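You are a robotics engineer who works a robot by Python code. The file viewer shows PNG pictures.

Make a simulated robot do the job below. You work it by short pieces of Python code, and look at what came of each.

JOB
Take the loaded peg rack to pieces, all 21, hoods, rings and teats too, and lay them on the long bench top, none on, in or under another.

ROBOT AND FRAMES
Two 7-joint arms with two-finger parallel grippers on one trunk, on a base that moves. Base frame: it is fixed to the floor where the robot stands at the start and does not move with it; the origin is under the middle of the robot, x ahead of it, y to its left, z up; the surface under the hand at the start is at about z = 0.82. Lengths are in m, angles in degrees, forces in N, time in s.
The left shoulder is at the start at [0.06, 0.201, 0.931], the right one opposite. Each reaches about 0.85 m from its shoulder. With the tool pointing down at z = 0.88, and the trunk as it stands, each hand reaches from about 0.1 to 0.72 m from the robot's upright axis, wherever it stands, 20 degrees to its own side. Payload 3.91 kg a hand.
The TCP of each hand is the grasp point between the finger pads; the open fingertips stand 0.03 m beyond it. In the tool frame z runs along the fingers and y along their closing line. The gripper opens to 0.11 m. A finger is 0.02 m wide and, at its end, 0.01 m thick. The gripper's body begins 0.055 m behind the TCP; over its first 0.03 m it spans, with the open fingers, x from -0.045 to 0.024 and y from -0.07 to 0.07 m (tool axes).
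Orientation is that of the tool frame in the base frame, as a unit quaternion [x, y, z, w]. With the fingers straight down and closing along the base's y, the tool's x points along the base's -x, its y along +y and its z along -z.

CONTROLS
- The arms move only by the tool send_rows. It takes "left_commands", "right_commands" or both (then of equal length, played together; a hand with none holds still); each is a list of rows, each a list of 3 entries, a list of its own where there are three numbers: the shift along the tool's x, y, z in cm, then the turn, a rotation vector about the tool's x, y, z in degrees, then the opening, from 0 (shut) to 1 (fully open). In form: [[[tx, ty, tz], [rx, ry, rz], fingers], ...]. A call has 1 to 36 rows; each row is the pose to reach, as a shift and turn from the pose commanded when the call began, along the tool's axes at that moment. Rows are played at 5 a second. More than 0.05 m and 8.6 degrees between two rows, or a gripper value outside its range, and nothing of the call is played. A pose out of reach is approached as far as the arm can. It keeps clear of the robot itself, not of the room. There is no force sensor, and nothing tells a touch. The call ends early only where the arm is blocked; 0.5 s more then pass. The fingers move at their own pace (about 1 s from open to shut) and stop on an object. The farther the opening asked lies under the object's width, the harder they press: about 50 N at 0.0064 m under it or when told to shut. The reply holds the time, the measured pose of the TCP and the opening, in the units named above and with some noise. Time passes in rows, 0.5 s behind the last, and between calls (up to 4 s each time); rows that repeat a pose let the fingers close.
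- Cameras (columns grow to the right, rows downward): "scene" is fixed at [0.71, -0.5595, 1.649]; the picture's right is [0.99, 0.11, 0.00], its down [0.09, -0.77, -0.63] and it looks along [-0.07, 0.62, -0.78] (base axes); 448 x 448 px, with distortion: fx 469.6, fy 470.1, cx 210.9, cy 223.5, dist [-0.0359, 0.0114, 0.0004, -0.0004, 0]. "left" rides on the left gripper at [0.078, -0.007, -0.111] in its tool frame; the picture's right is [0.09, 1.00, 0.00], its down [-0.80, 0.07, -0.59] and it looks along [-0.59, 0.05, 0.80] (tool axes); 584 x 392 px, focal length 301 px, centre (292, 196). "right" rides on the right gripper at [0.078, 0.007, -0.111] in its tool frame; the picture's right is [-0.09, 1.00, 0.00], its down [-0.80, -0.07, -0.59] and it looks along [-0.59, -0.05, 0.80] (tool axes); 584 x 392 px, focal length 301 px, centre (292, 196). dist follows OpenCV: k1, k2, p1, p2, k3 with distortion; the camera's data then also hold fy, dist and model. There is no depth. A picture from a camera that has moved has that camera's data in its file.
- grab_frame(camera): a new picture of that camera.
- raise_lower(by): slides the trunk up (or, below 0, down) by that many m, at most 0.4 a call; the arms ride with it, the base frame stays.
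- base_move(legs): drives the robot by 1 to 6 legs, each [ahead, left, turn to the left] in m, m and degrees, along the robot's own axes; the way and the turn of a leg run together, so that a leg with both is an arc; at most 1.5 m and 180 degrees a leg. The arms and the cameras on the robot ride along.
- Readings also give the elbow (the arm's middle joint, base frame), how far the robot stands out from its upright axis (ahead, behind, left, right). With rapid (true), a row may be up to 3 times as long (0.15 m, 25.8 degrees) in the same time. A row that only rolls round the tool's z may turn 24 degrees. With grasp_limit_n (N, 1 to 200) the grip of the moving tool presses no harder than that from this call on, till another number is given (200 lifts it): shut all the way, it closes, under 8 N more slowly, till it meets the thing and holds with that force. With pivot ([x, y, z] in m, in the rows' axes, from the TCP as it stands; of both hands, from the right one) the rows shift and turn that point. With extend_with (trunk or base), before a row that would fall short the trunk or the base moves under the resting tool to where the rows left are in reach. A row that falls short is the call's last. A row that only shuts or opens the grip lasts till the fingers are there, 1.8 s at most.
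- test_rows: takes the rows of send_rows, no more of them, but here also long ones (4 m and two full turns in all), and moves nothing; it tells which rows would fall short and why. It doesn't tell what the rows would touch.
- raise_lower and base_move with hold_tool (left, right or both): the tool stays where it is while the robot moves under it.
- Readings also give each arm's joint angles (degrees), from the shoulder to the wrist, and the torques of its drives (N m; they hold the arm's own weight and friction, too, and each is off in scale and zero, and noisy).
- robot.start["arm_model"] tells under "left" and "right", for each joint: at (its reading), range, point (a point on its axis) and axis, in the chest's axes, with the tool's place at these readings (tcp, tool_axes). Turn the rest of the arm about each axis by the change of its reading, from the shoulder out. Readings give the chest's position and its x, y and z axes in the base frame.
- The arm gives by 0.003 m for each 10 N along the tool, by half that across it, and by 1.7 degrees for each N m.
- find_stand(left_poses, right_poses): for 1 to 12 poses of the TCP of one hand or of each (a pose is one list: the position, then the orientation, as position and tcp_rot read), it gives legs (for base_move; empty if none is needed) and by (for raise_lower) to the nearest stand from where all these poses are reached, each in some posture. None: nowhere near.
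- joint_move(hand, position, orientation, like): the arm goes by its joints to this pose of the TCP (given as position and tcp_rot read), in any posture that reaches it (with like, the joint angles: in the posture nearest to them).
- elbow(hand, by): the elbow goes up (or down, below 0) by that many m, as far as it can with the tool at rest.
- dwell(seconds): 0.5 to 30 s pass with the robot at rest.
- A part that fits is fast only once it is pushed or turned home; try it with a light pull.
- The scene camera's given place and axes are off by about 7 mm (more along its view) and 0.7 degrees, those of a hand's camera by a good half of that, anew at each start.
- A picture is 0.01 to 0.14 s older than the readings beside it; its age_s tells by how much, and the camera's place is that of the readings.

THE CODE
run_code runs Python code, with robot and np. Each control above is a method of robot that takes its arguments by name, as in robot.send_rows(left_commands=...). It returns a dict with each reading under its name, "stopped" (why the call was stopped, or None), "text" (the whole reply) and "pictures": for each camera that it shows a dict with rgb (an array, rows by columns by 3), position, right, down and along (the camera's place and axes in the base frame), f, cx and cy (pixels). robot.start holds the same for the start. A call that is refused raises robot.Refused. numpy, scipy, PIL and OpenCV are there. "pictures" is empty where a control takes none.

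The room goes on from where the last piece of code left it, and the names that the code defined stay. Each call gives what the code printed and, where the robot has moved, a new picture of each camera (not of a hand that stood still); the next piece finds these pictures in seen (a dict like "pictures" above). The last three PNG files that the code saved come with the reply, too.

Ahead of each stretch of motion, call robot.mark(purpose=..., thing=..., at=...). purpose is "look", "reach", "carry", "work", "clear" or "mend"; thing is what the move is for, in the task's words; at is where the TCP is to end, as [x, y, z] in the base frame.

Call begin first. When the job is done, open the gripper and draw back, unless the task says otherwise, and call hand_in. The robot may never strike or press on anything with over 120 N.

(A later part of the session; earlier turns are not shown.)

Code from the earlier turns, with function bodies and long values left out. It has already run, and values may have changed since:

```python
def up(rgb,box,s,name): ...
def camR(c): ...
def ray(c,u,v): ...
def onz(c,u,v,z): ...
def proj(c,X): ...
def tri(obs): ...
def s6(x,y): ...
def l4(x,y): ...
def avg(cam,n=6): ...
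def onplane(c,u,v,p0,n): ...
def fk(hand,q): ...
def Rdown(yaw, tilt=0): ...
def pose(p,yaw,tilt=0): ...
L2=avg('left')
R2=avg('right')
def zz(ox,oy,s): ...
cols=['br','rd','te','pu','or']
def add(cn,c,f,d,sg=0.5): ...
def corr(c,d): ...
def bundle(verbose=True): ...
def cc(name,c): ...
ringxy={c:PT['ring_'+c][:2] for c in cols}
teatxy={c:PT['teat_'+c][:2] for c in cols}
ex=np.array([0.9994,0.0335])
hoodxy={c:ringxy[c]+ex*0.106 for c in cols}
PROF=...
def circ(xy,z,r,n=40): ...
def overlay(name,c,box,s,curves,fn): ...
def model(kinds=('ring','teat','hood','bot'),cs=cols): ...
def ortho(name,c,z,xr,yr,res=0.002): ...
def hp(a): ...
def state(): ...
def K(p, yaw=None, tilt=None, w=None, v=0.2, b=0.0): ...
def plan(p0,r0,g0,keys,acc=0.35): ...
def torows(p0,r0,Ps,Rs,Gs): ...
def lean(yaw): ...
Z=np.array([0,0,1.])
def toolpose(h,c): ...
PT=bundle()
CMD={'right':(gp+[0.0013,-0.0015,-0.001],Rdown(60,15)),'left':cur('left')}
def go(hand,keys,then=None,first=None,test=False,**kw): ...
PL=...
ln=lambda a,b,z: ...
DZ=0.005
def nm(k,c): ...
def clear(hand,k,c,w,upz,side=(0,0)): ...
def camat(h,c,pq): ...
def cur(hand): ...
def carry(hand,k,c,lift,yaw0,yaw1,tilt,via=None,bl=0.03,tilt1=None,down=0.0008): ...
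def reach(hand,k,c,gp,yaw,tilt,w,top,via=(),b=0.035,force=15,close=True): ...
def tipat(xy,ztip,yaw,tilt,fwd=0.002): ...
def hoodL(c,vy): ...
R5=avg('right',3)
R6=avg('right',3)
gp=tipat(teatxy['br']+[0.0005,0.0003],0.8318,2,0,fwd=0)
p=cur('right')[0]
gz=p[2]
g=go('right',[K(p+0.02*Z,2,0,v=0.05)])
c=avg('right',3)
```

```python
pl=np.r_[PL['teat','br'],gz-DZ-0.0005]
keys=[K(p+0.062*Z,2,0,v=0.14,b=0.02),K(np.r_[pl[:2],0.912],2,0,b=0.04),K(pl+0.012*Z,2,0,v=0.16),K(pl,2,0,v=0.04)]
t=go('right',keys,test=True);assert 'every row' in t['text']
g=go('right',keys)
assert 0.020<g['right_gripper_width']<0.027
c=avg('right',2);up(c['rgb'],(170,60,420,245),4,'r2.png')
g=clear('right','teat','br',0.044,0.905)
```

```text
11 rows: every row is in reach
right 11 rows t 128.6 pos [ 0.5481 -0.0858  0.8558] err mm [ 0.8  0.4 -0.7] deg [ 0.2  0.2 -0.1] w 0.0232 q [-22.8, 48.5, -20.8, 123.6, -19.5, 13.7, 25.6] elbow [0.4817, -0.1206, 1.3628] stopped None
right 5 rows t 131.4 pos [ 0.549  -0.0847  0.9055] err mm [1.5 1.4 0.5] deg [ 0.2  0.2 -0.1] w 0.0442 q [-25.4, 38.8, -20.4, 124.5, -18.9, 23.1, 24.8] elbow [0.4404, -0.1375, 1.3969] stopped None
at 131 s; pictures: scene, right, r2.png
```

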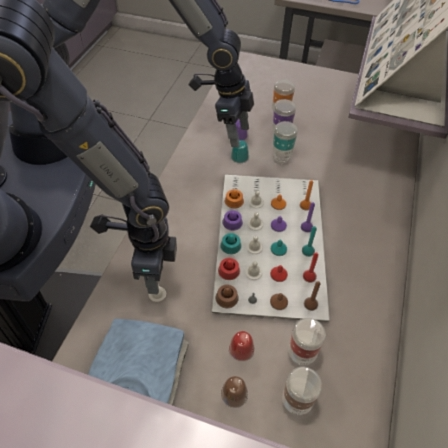

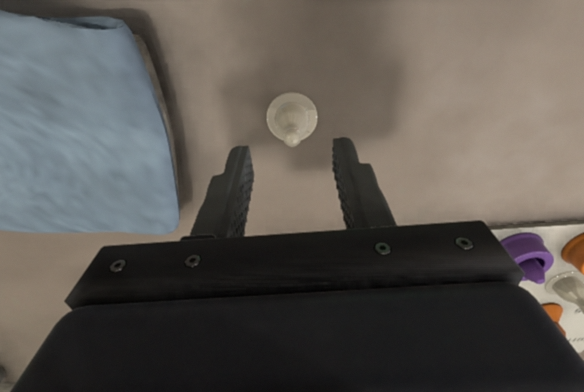

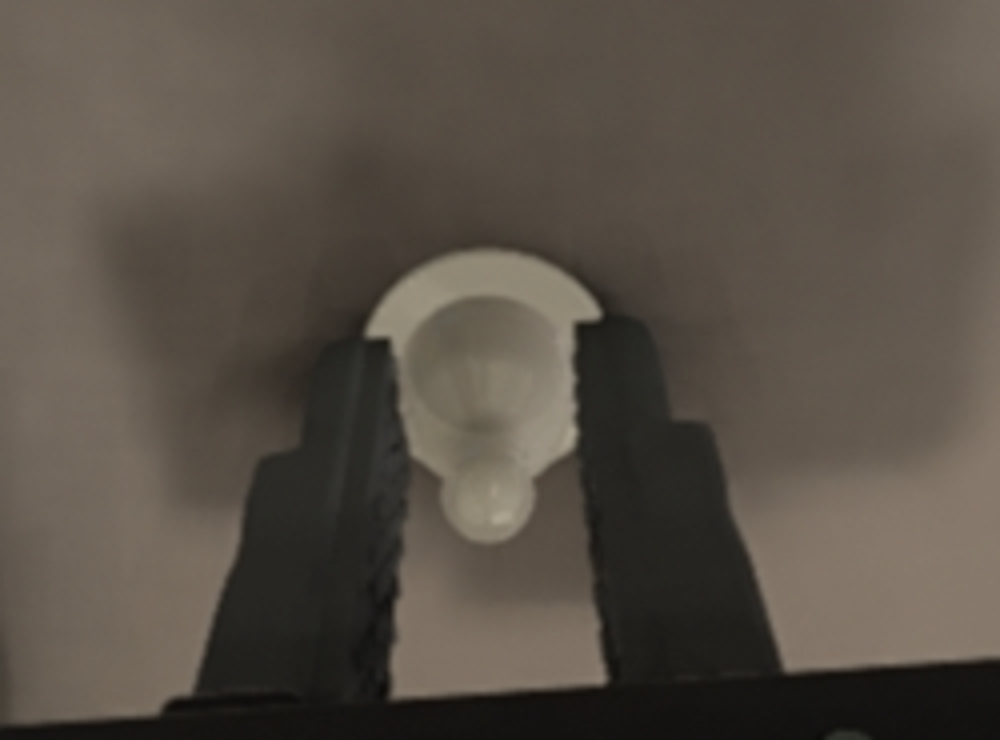

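```python
def teat(hand,c,via=(),upz=0.905,side=(0,0)):
    gp=tipat(teatxy[c]+[0.0005,0.0003],0.8318,2,0,fwd=0)
    g=reach(hand,'teat',c,gp,2,0,0.044,0.925,via=via,b=0.025,force=8)
    im=avg(hand,2);up(im['rgb'],(170,60,420,245),3,'grip_'+c+'.png')
    assert 0.020<g[hand+'_gripper_width']<0.027
    g=carry(hand,'teat',c,0.062,2,2,0,bl=0.02,down=0.0005)
    assert 0.020<g[hand+'_gripper_width']<0.027
    g=clear(hand,'teat',c,0.044,upz,side)
teat('right','rd')
```

```text
11 rows: every row is in reach
right 12 rows t 136.1 pos [ 0.7404 -0.0148  0.8617] err mm [-0.2 -1.3 -0.1] deg [ 0.   0.1 -0.1] w 0.0234 q [-18.2, 64.0, -12.2, 77.4, -12.3, 44.2, 19.8] elbow [0.5365, -0.0968, 1.2922] stopped None
12 rows: every row is in reach
right 12 rows t 139.0 pos [ 0.5446 -0.02    0.8579] err mm [-1.4  0.2  1.6] deg [-0.1  0.1 -0. ] w 0.0234 q [-31.8, 52.0, -17.9, 120.9, -17.3, 16.1, 34.9] elbow [0.4758, -0.0748, 1.3638] stopped None
right 5 rows t 140.9 pos [ 0.5453 -0.0207  0.9048] err mm [-0.5 -0.6 -0.2] deg [0.  0.1 0. ] w 0.0444 q [-34.0, 43.5, -17.5, 121.8, -16.6, 24.3, 34.3] elbow [0.4394, -0.0946, 1.3925] stopped None
at 141 s; pictures: scene, right, grip_rd.png
```

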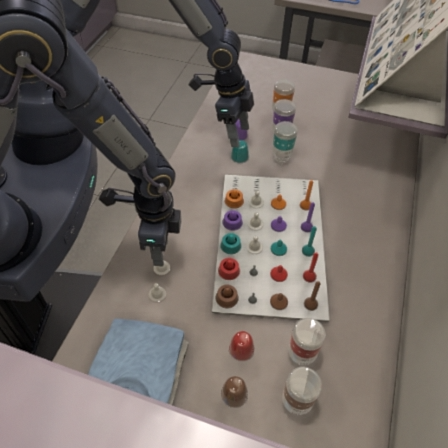

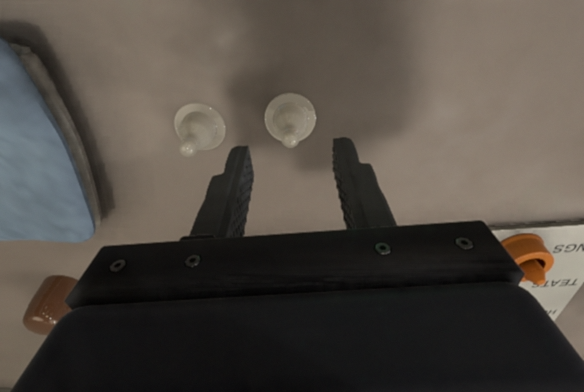

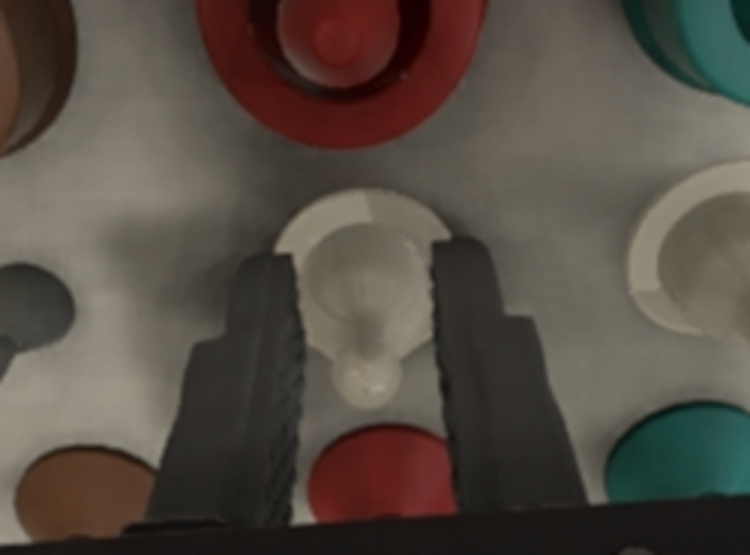

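```python
print('ring peg tip',tri([(cc('left',L2),*zz(0,25,5)(987,254)),(cc('right',R2),*zz(235,20,5)(1155,235))]),tri([(cc('left',L2),*zz(0,25,5)(358,208)),(cc('right',R2),*zz(235,20,5)(646,298))]))
gp=tipat(ringxy['rd']+[0.0005,0.0003],0.8318,40,0,fwd=0)
g=reach('right','ring','rd',gp,40,0,0.058,0.918,b=0.022,force=10)
c=avg('right',3);up(c['rgb'],(140,30,450,245),4,'r2.png')
```

```text
ring peg tip (array([0.682 , 0.1832, 0.8598]), [[-0.0, -0.1], [-0.0, 0.1]]) (array([0.6857, 0.05  , 0.8609]), [[0.1, 0.9], [-0.0, -0.7]])
11 rows: every row is in reach
right 12 rows t 144.5 pos [ 0.6914 -0.0152  0.8615] err mm [ 1.9 -0.1 -0.3] deg [-0.1 -0.2  0. ] w 0.0444 q [-14.8, 58.6, -4.2, 90.1, -25.9, 38.6, -5.9] elbow [0.5276, -0.1249, 1.3116] stopped None
at 145 s; pictures: scene, right, r2.png
```

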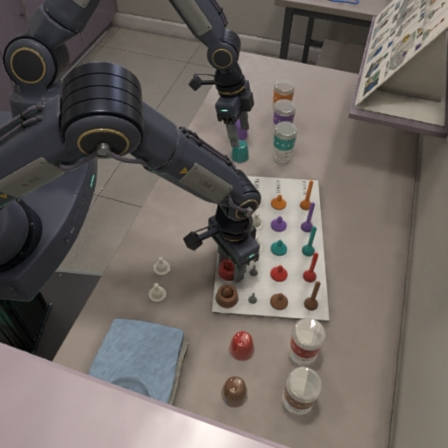

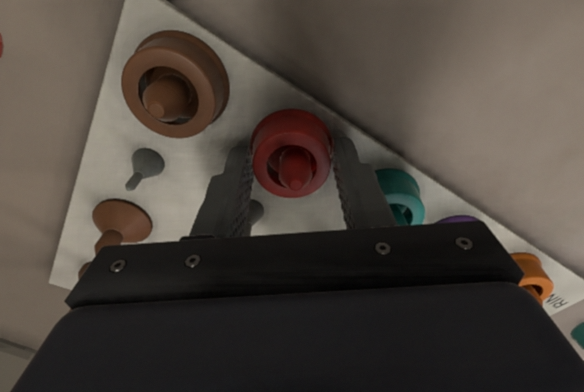

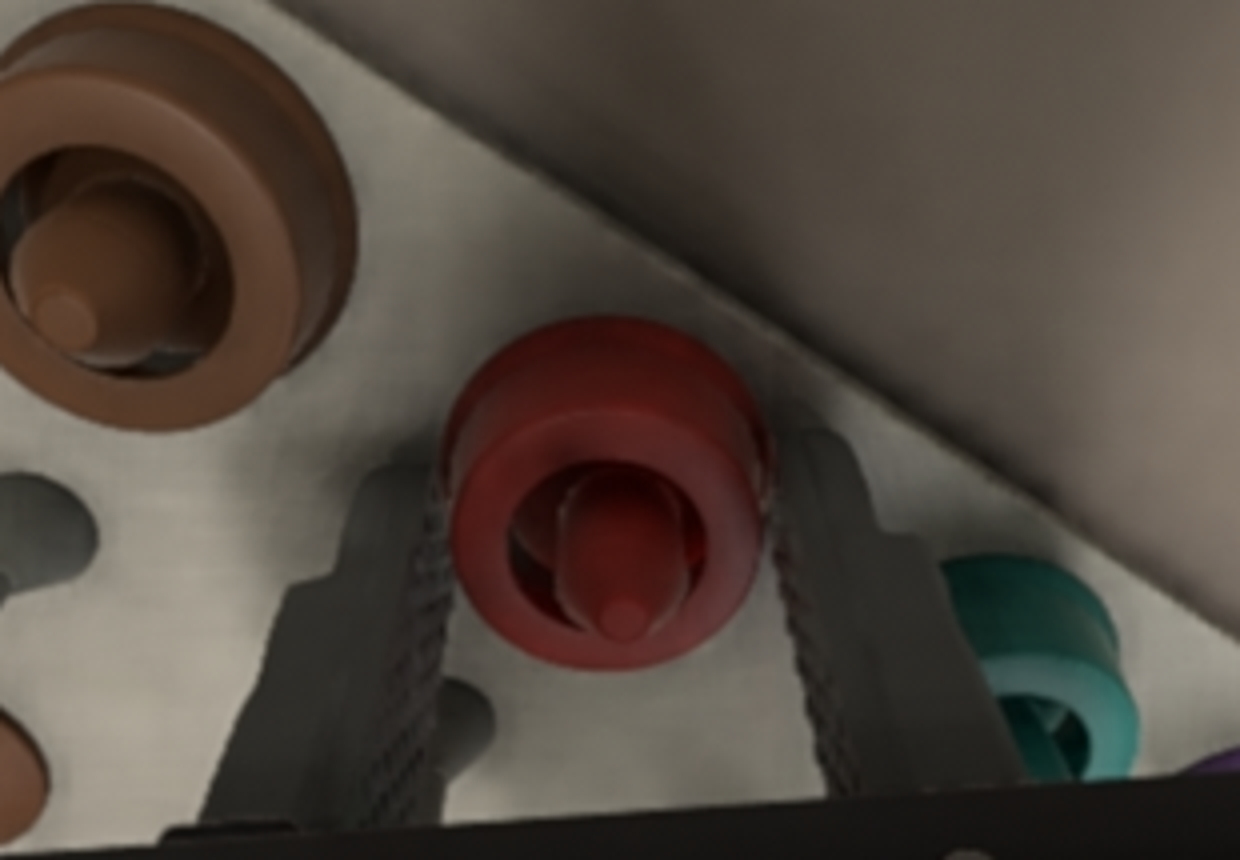

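```python
p=cur('right')[0];gz=p[2]
robot.mark(purpose='carry',thing=nm('ring','rd'),at=[*PL['ring','rd'],gz-DZ])
g=go('right',[K(p+0.018*Z,40,0,v=0.05)])
c=avg('right',3);up(c['rgb'],(140,30,450,245),4,'r2.png')
```

```text
right 3 rows t 145.5 pos [ 0.6911 -0.0144  0.8798] err mm [1.3 0.7 0.1] deg [-0.1 -0.1  0. ] w 0.0444 q [-15.3, 56.1, -3.9, 90.9, -25.5, 40.4, -6.0] elbow [0.5187, -0.1291, 1.3195] stopped None
at 146 s; pictures: scene, right, r2.png
```

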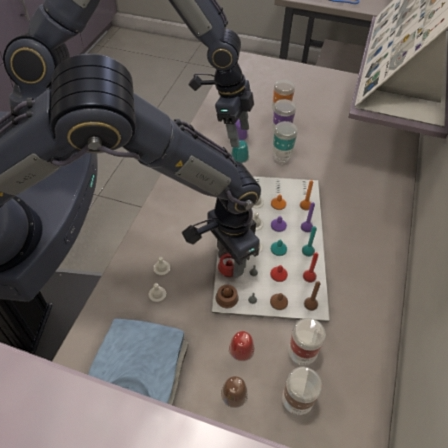

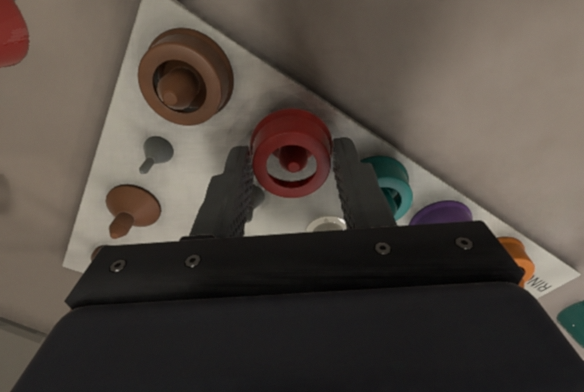

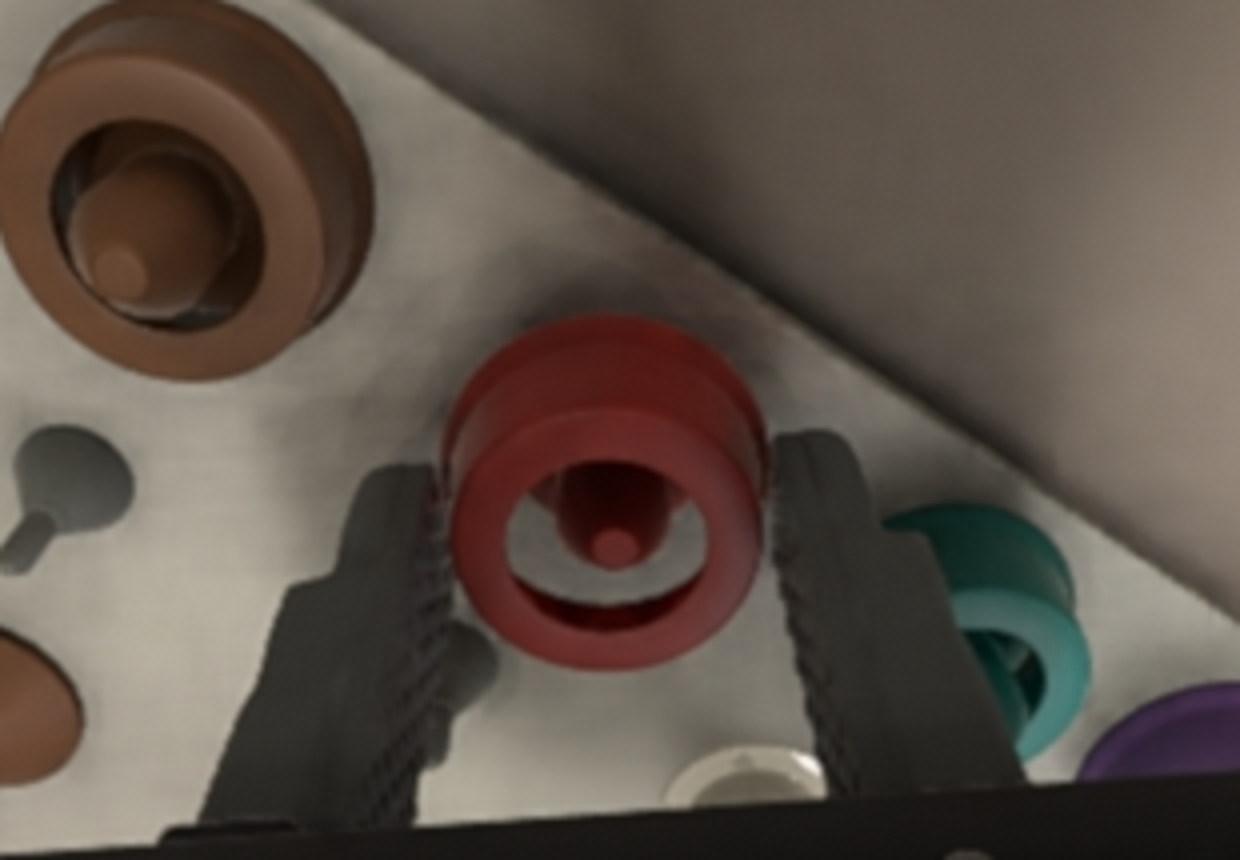

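```python
pl=np.r_[PL['ring','rd'],gz-DZ-0.0005]
keys=[K(p+0.058*Z,40,0,v=0.14,b=0.016),K(np.r_[pl[:2],0.912],40,0,b=0.035),K(pl+0.012*Z,40,0,v=0.16),K(pl,40,0,v=0.04)]
g=go('right',keys)
assert 0.040<g['right_gripper_width']<0.047
g=clear('right','ring','rd',0.058,0.90)
def ring(hand,c,yaw,last=False):
    gp=tipat(ringxy[c]+[0.0005,0.0003],0.8315,yaw,0,fwd=0)
    g=reach(hand,'ring',c,gp,yaw,0,0.058,0.918,b=0.022,force=10)
    im=avg(hand,2);up(im['rgb'],(140,30,450,245),2.5,'grip_'+c+'.png')
    assert 0.040<g[hand+'_gripper_width']<0.047
    g=carry(hand,'ring',c,0.058,yaw,yaw,0,bl=0.016,down=0.0005)
    assert 0.040<g[hand+'_gripper_width']<0.047
    if not last: clear(hand,'ring',c,0.058,0.90)
ring('right','br',40,last=True)
p=cur('right')[0];e=np.array([0.55,-0.19,1.02])
keys=[K(np.r_[p[:2],0.93],40,0,0.062,b=0.04),K(e,20,0,0.11)]
t=go('right',keys,test=True);assert 'every row' in t['text']
robot.mark(purpose='clear',thing='brown ring',at=e.tolist())
g=go('right',keys,first=0.058)
```

```text
right 8 rows t 147.7 pos [ 0.6116 -0.0172  0.8534] err mm [ 0.6  0.8 -2.8] deg [-0.1 -0.1 -0. ] w 0.0444 q [-20.3, 53.9, -8.4, 107.9, -28.8, 26.6, 2.1] elbow [0.5056, -0.1146, 1.3402] stopped None
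right 5 rows t 149.2 pos [ 0.6116 -0.017   0.9009] err mm [0.5 0.8 0.9] deg [-0.1 -0.1 -0. ] w 0.0575 q [-21.0, 47.0, -6.3, 108.6, -27.1, 33.3, 0.7] elbow [0.4773, -0.132, 1.3661] stopped None
8 rows: every row is in reach
right 9 rows t 152.9 pos [ 0.6899 -0.0826  0.8634] err mm [-0.8 -1.4  1.9] deg [0.1 0.  0.1] w 0.0446 q [-7.6, 54.1, -5.3, 93.8, -26.9, 36.8, -12.8] elbow [0.521, -0.1679, 1.3177] stopped None
9 rows: every row is in reach
right 9 rows t 155.1 pos [ 0.6121 -0.0839  0.8564] err mm [-0.2  0.2  0. ] deg [ 0.  -0.1  0.1] w 0.0446 q [-12.1, 49.4, -9.9, 111.0, -30.7, 25.0, -5.7] elbow [0.4997, -0.1597, 1.3454] stopped None
9 rows: every row is in reach
right 10 rows t 158.7 pos [ 0.5489 -0.1906  1.019 ] err mm [-1.1 -0.6 -1. ] deg [ 0.  -0.1 -0. ] w 0.1073 q [-7.6, 12.3, -12.2, 121.2, -23.8, 47.6, -7.7] elbow [0.3213, -0.2402, 1.4313] stopped None
at 159 s; pictures: scene, right, grip_br.png
```

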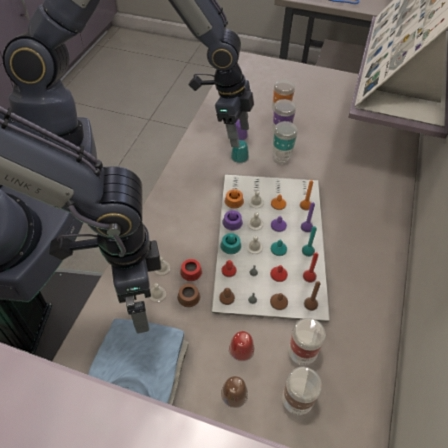

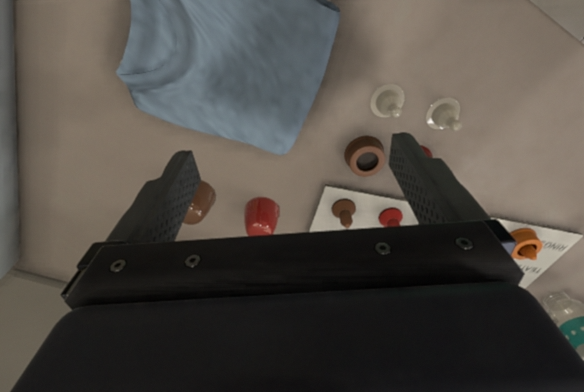

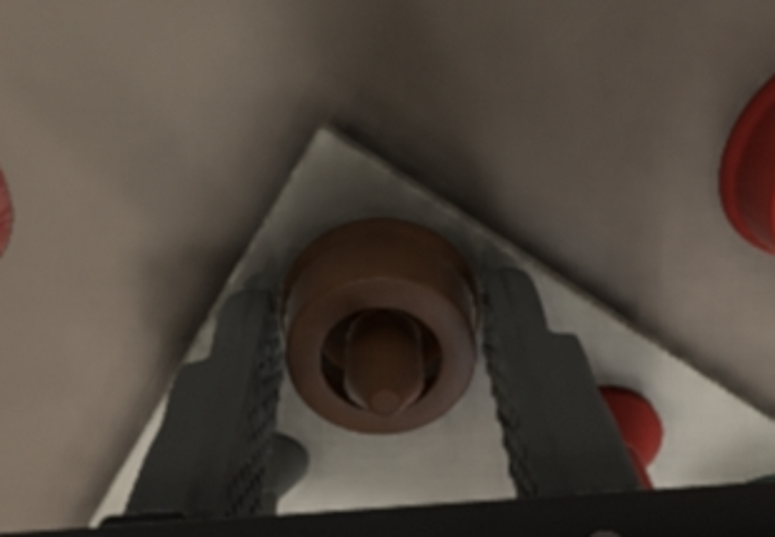

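```python
S5=avg('scene',5)
overlay('scene',S5,(205,160,345,325),6,model(('ring','teat'),['te','pu','or'])+[np.array([PT[k] for k in('FL','FR','BR','BL','FL')])],'s.png')
for c in ['or','te']:
    gp=tipat(teatxy[c],0.8318,2,0,fwd=0)
    go('left',[K(gp+0.06*Z,2,0),K(gp),K(gp+0.06*Z),K(np.r_[PL['teat',c],0.91]),K(np.r_[PL['teat',c],0.856])],test=True)
```

```text
17 rows: every row is in reach
20 rows: every row is in reach
at 159 s; pictures: scene, s.png
```

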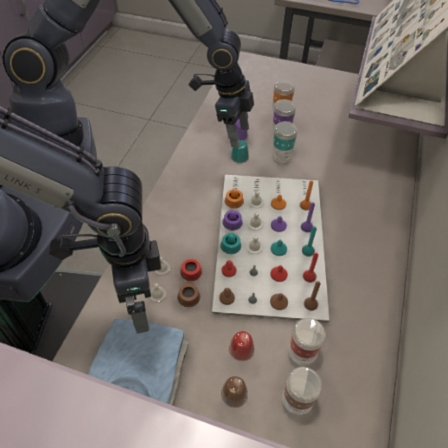

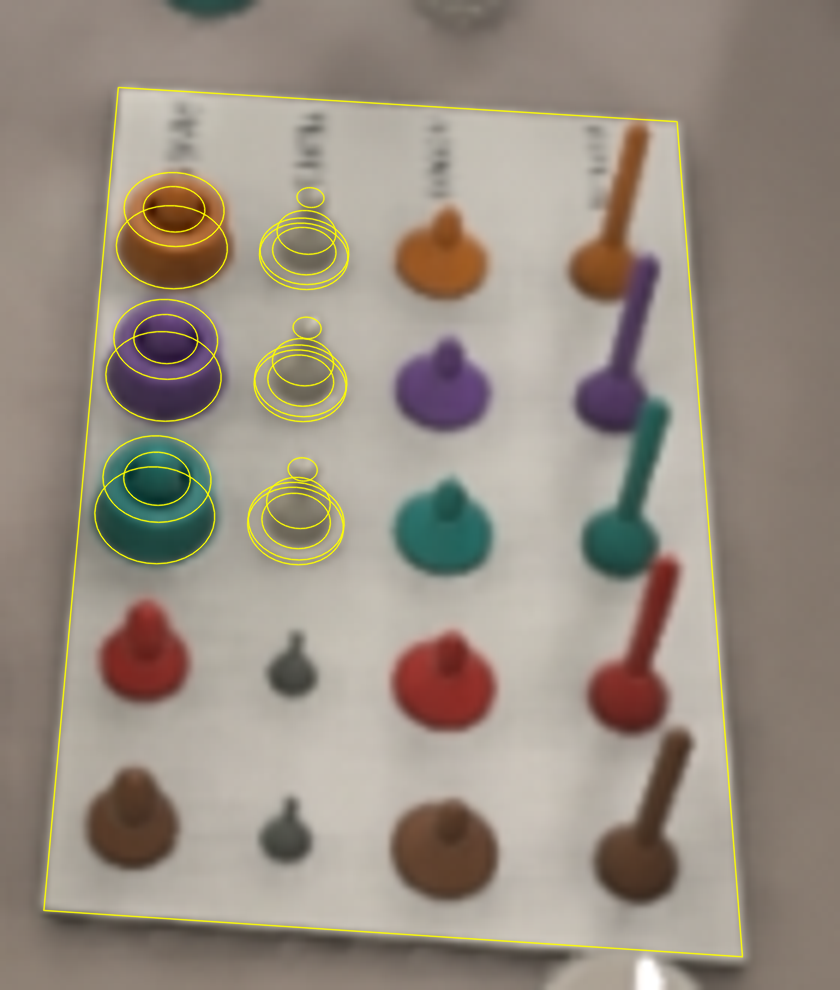

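```python
teat('left','or')
```

```text
10 rows: every row is in reach
left 11 rows t 163.2 pos [0.7321 0.1825 0.8622] err mm [-2.1 -1.5  0.4] deg [-0.  -0.2 -0.1] w 0.0234 q [-16.9, 61.7, -15.0, 80.9, -9.9, 41.7, 18.6] elbow [0.5315, 0.2432, 1.2996] stopped None
12 rows: every row is in reach
left 12 rows t 166.1 pos [0.5387 0.1778 0.8584] err mm [0.2 0.2 2.1] deg [ 0.  -0.2 -0.1] w 0.0234 q [-30.8, 51.0, -20.9, 123.2, -13.2, 13.7, 31.3] elbow [0.4704, 0.2144, 1.3659] stopped None
left 5 rows t 168.7 pos [0.5376 0.1777 0.9051] err mm [-1.   0.1  0.1] deg [ 0.1 -0.1 -0.2] w 0.0443 q [-34.1, 41.8, -21.7, 124.6, -13.1, 22.0, 31.1] elbow [0.4318, 0.2352, 1.4007] stopped None
at 169 s; pictures: scene, left, grip_or.png
```

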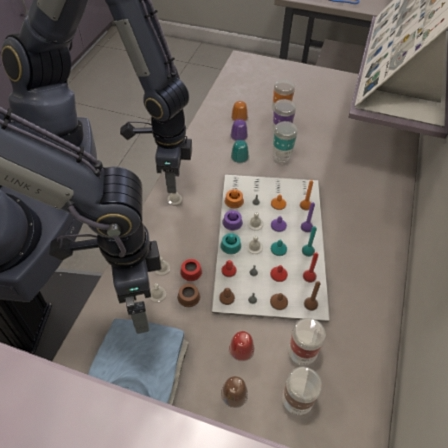

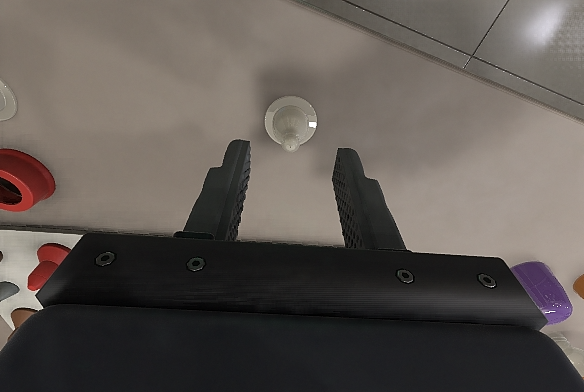

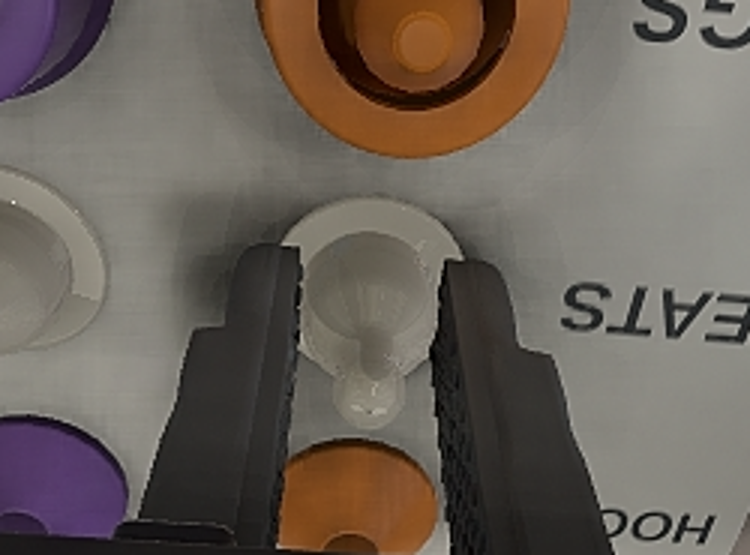

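```python
teat('left','pu')
teat('left','te')
```

```text
11 rows: every row is in reach
left 12 rows t 173.3 pos [0.7371 0.1187 0.8609] err mm [ 0.6  0.4 -0.9] deg [ 0.2  0.3 -0.1] w 0.0238 q [-21.7, 66.2, -13.0, 75.4, -10.1, 45.1, 25.2] elbow [0.533, 0.2104, 1.2852] stopped None
12 rows: every row is in reach
left 12 rows t 176.1 pos [0.5413 0.112  0.8572] err mm [0.3 0.4 1.1] deg [ 0.  -0.1  0.3] w 0.0238 q [-38.4, 55.5, -17.4, 117.8, -11.7, 17.4, 40.0] elbow [0.4648, 0.1717, 1.3578] stopped None
left 5 rows t 177.8 pos [0.5402 0.1123 0.9047] err mm [-0.9  0.6 -0.3] deg [ 0.2 -0.1  0.3] w 0.0436 q [-40.8, 47.0, -17.7, 119.0, -11.4, 25.1, 39.6] elbow [0.4317, 0.1931, 1.391] stopped None
11 rows: every row is in reach
left 12 rows t 182.5 pos [0.739  0.053  0.8601] err mm [ 0.3  0.7 -1.7] deg [ 0.   0.  -0.1] w 0.0234 q [-27.6, 71.6, -12.7, 68.1, -8.5, 49.0, 30.5] elbow [0.532, 0.1646, 1.2725] stopped None
12 rows: every row is in reach
left 12 rows t 185.2 pos [0.5438 0.0471 0.8553] err mm [ 0.1  1.1 -0.7] deg [ 0.   0.2 -0.2] w 0.0234 q [-44.8, 60.3, -14.8, 109.9, -8.2, 22.9, 45.7] elbow [0.453, 0.1324, 1.3481] stopped None
left 5 rows t 187.0 pos [0.5429 0.0468 0.9052] err mm [-0.7  0.5  0.2] deg [ 0.   0.1 -0.2] w 0.0444 q [-47.0, 52.5, -15.1, 110.8, -8.0, 30.1, 45.6] elbow [0.4302, 0.1558, 1.3817] stopped None
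at 187 s; pictures: scene, left, grip_pu.png, grip_te.png
```

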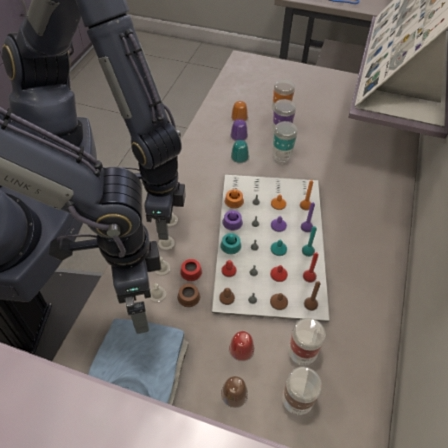

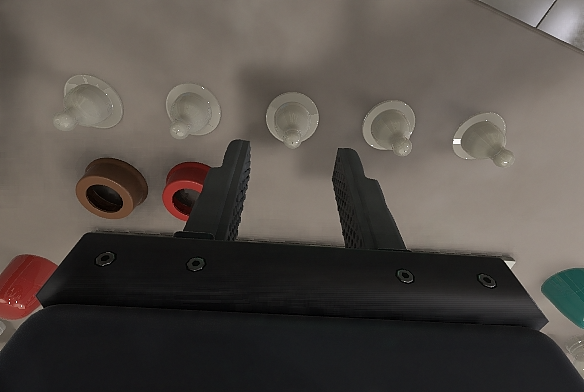

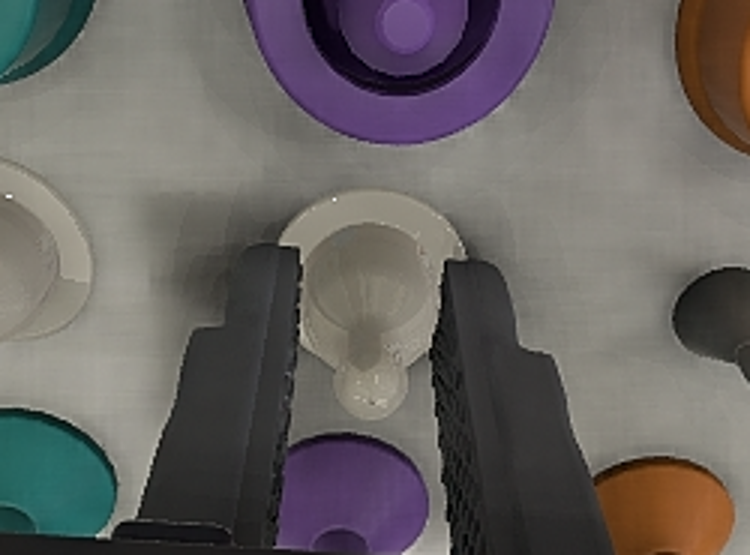

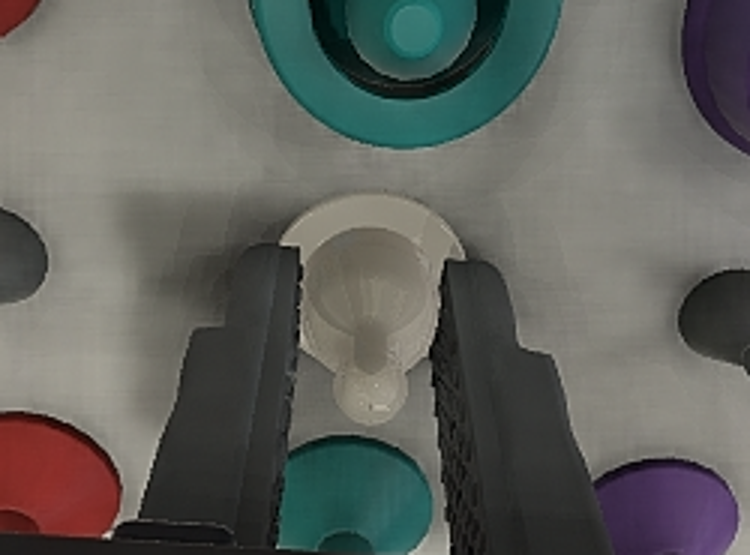

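```python
ring('left','te',-38)
ring('left','pu',-38)
```

```text
11 rows: every row is in reach
left 12 rows t 190.8 pos [0.6863 0.0508 0.8595] err mm [-0.7 -0.3 -2. ] deg [-0.2  0.1 -0. ] w 0.045 q [-26.1, 66.1, -4.7, 81.8, -21.2, 42.5, 2.6] elbow [0.524, 0.1886, 1.2948] stopped None
9 rows: every row is in reach
left 9 rows t 192.9 pos [0.6089 0.0488 0.8549] err mm [ 0.3  0.6 -0.6] deg [-0.2  0.1 -0.1] w 0.045 q [-32.6, 61.8, -6.9, 98.3, -22.3, 31.9, 10.7] elbow [0.4962, 0.1709, 1.3242] stopped None
left 5 rows t 194.8 pos [0.6097 0.0481 0.9012] err mm [ 1.1 -0.2  1.2] deg [-0.1  0.1  0. ] w 0.058 q [-33.5, 55.5, -5.6, 98.7, -21.1, 38.0, 9.8] elbow [0.4805, 0.1878, 1.349] stopped None
8 rows: every row is in reach
left 9 rows t 198.3 pos [0.685  0.1154 0.8607] err mm [ 0.5 -1.3 -0.8] deg [ 0.2  0.  -0.1] w 0.0446 q [-19.9, 60.8, -5.7, 88.3, -22.5, 39.2, -2.7] elbow [0.5235, 0.233, 1.3082] stopped None
9 rows: every row is in reach
left 9 rows t 200.5 pos [0.6057 0.1125 0.8545] err mm [-0.3 -1.3 -1.4] deg [ 0.3  0.1 -0.2] w 0.0446 q [-26.2, 56.8, -8.8, 105.3, -24.5, 27.8, 5.4] elbow [0.5003, 0.2144, 1.3343] stopped None
left 5 rows t 202.2 pos [0.6067 0.114  0.9016] err mm [0.7 0.5 1.6] deg [-0.2 -0.3 -0.1] w 0.0576 q [-27.4, 49.7, -7.7, 106.6, -23.5, 33.4, 4.5] elbow [0.4727, 0.2279, 1.3642] stopped None
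at 202 s; pictures: scene, left, grip_te.png, grip_pu.png
```

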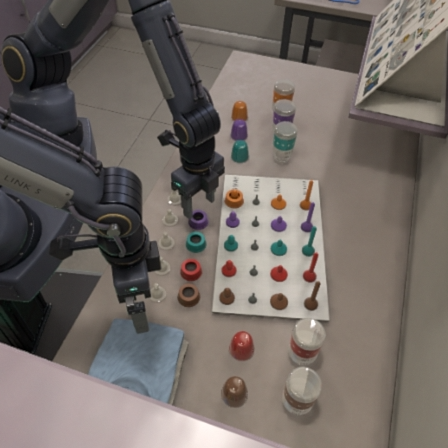

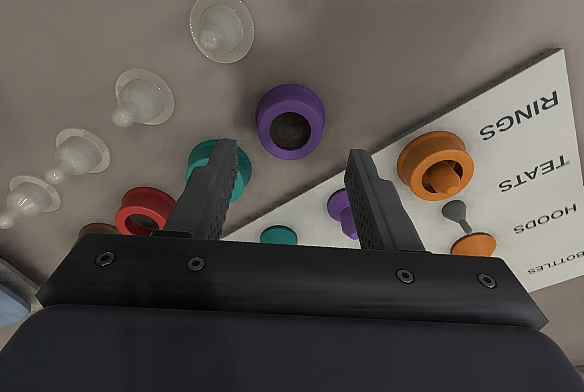

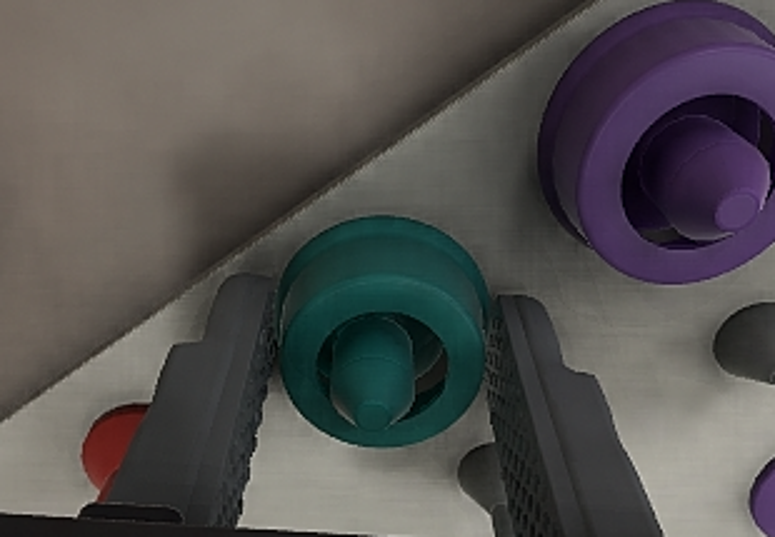

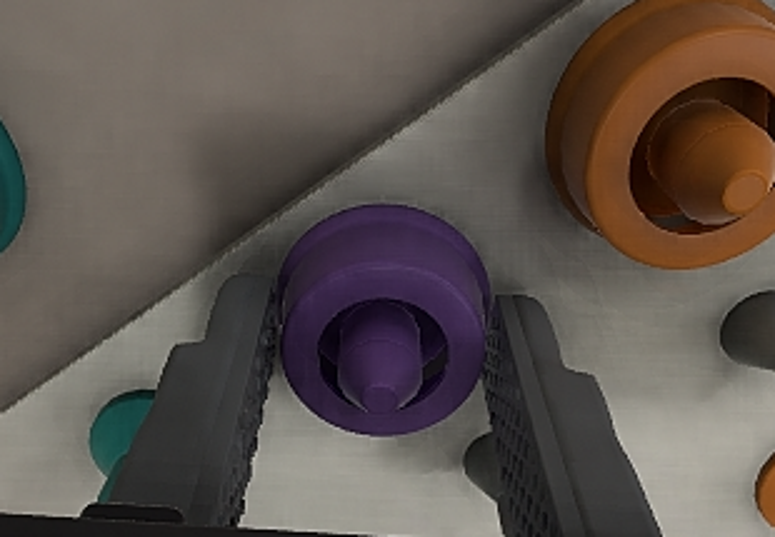

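```python
ring('left','or',-38,last=True)
p=cur('left')[0];e=np.array([0.55,0.26,1.04])
keys=[K(np.r_[p[:2],0.93],-38,0,0.062,b=0.04),K(e,-15,0,0.11)]
t=go('left',keys,test=True);assert 'every row' in t['text']
robot.mark(purpose='clear',thing='orange ring',at=e.tolist())
g=go('left',keys,first=0.058)
S6=avg('scene',6);up(S6['rgb'],(80,60,370,440),3.5,'s.png')
L6=avg('left',3);up(L6['rgb'],(0,0,584,300),2.5,'l2.png')
R7=avg('right',3);up(R7['rgb'],(0,0,584,300),2.5,'r2.png')
```

```text
8 rows: every row is in reach
left 9 rows t 205.7 pos [0.6816 0.1828 0.8617] err mm [-0.4  0.1  0.2] deg [-0.   0.   0.2] w 0.0447 q [-13.2, 56.2, -7.0, 93.6, -24.3, 36.1, -9.0] elbow [0.5185, 0.2708, 1.319] stopped None
9 rows: every row is in reach
left 9 rows t 207.9 pos [0.6031 0.1798 0.8563] err mm [-0.4  0.1  0.3] deg [-0.  -0.1  0.3] w 0.0447 q [-19.1, 52.1, -11.0, 110.5, -27.2, 24.6, -1.2] elbow [0.4971, 0.2586, 1.3489] stopped None
9 rows: every row is in reach
left 10 rows t 210.7 pos [0.5519 0.2604 1.0378] err mm [ 1.9  0.4 -2.2] deg [-0.2  0.   0.1] w 0.1076 q [-21.9, 14.4, -14.2, 119.5, -21.3, 51.4, 6.7] elbow [0.3233, 0.3524, 1.4377] stopped None
at 211 s; pictures: scene, left, s.png, l2.png, r2.png
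```

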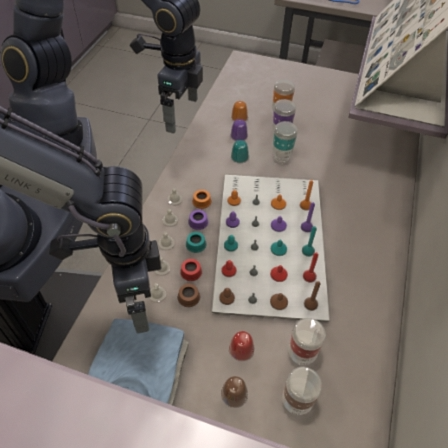

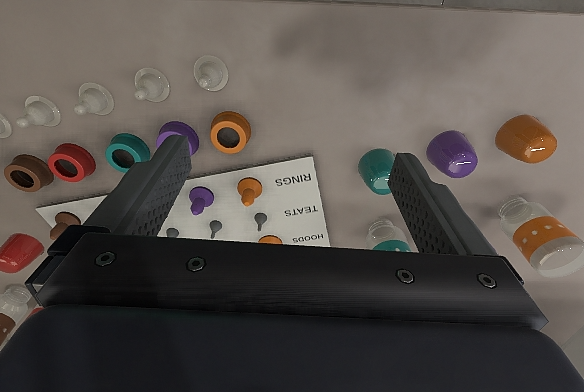

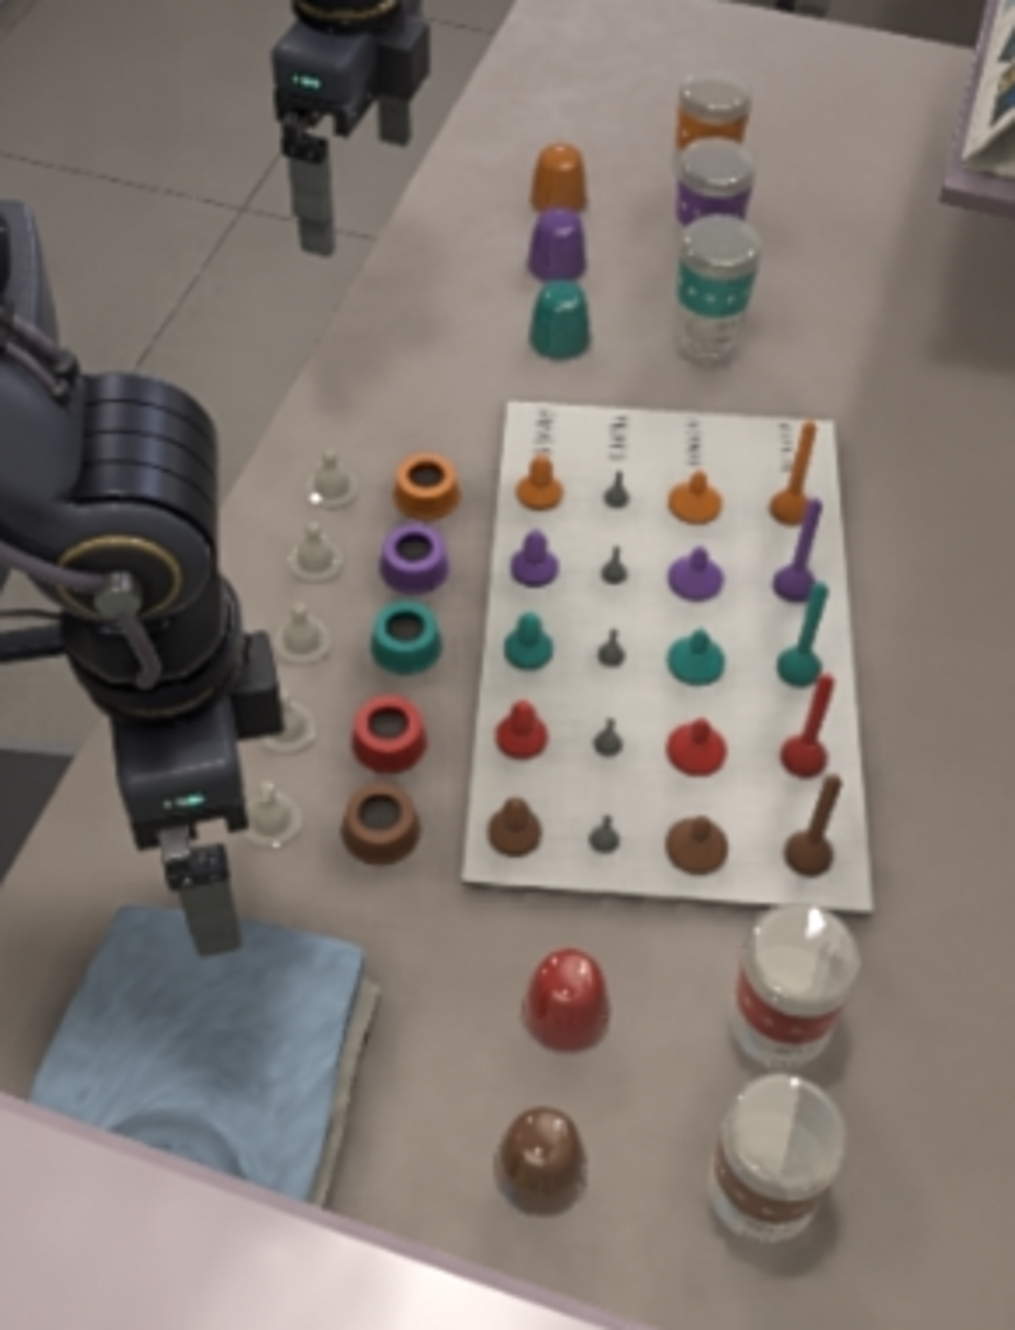

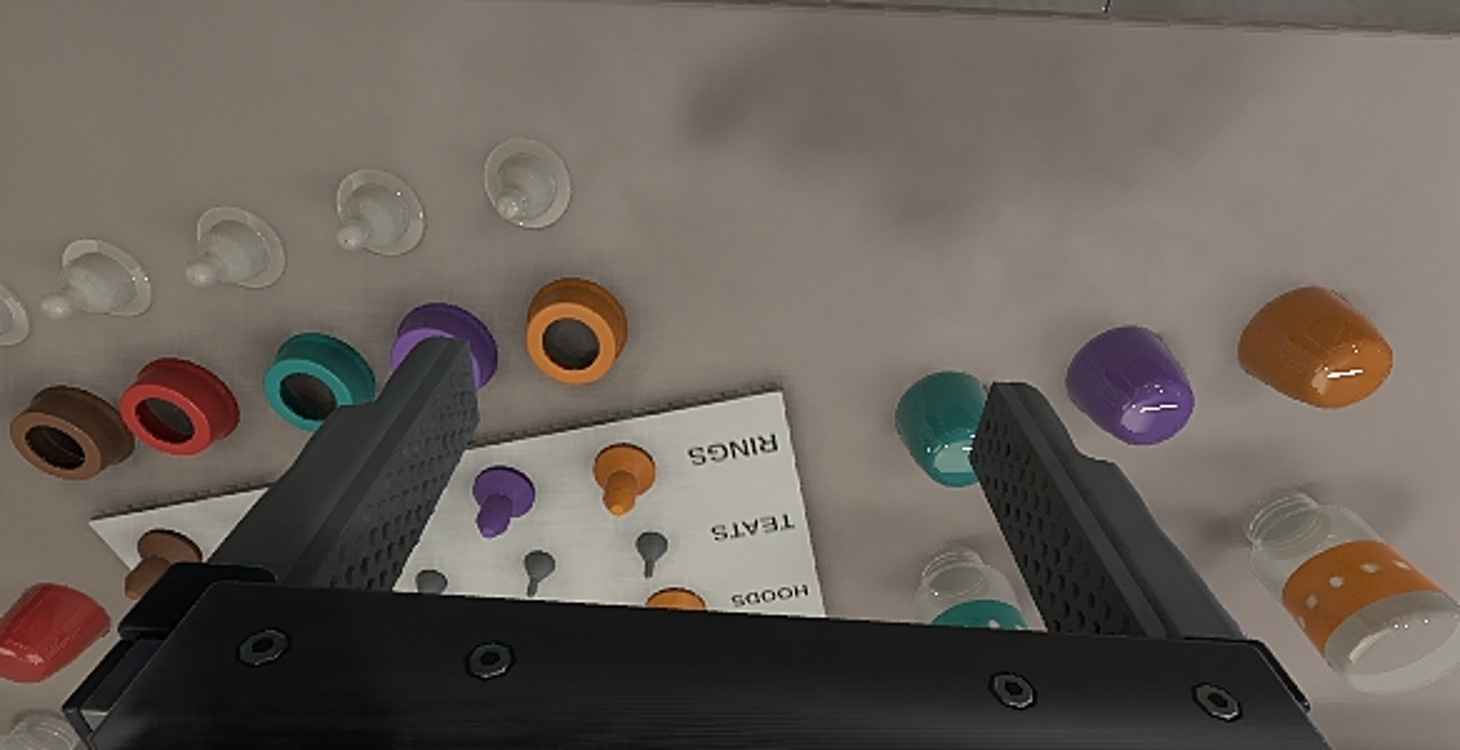

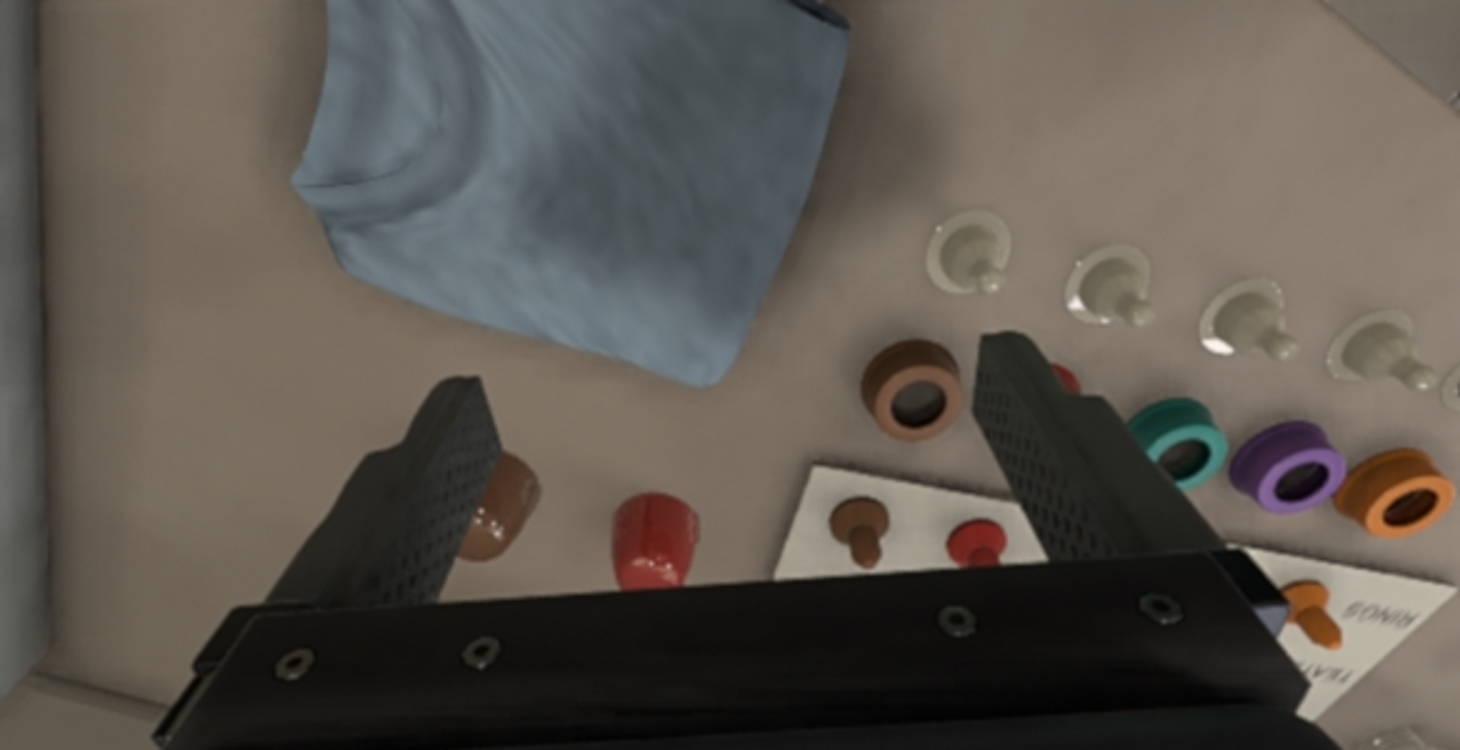

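Request:
hand_in()

```text
Handed in.
```

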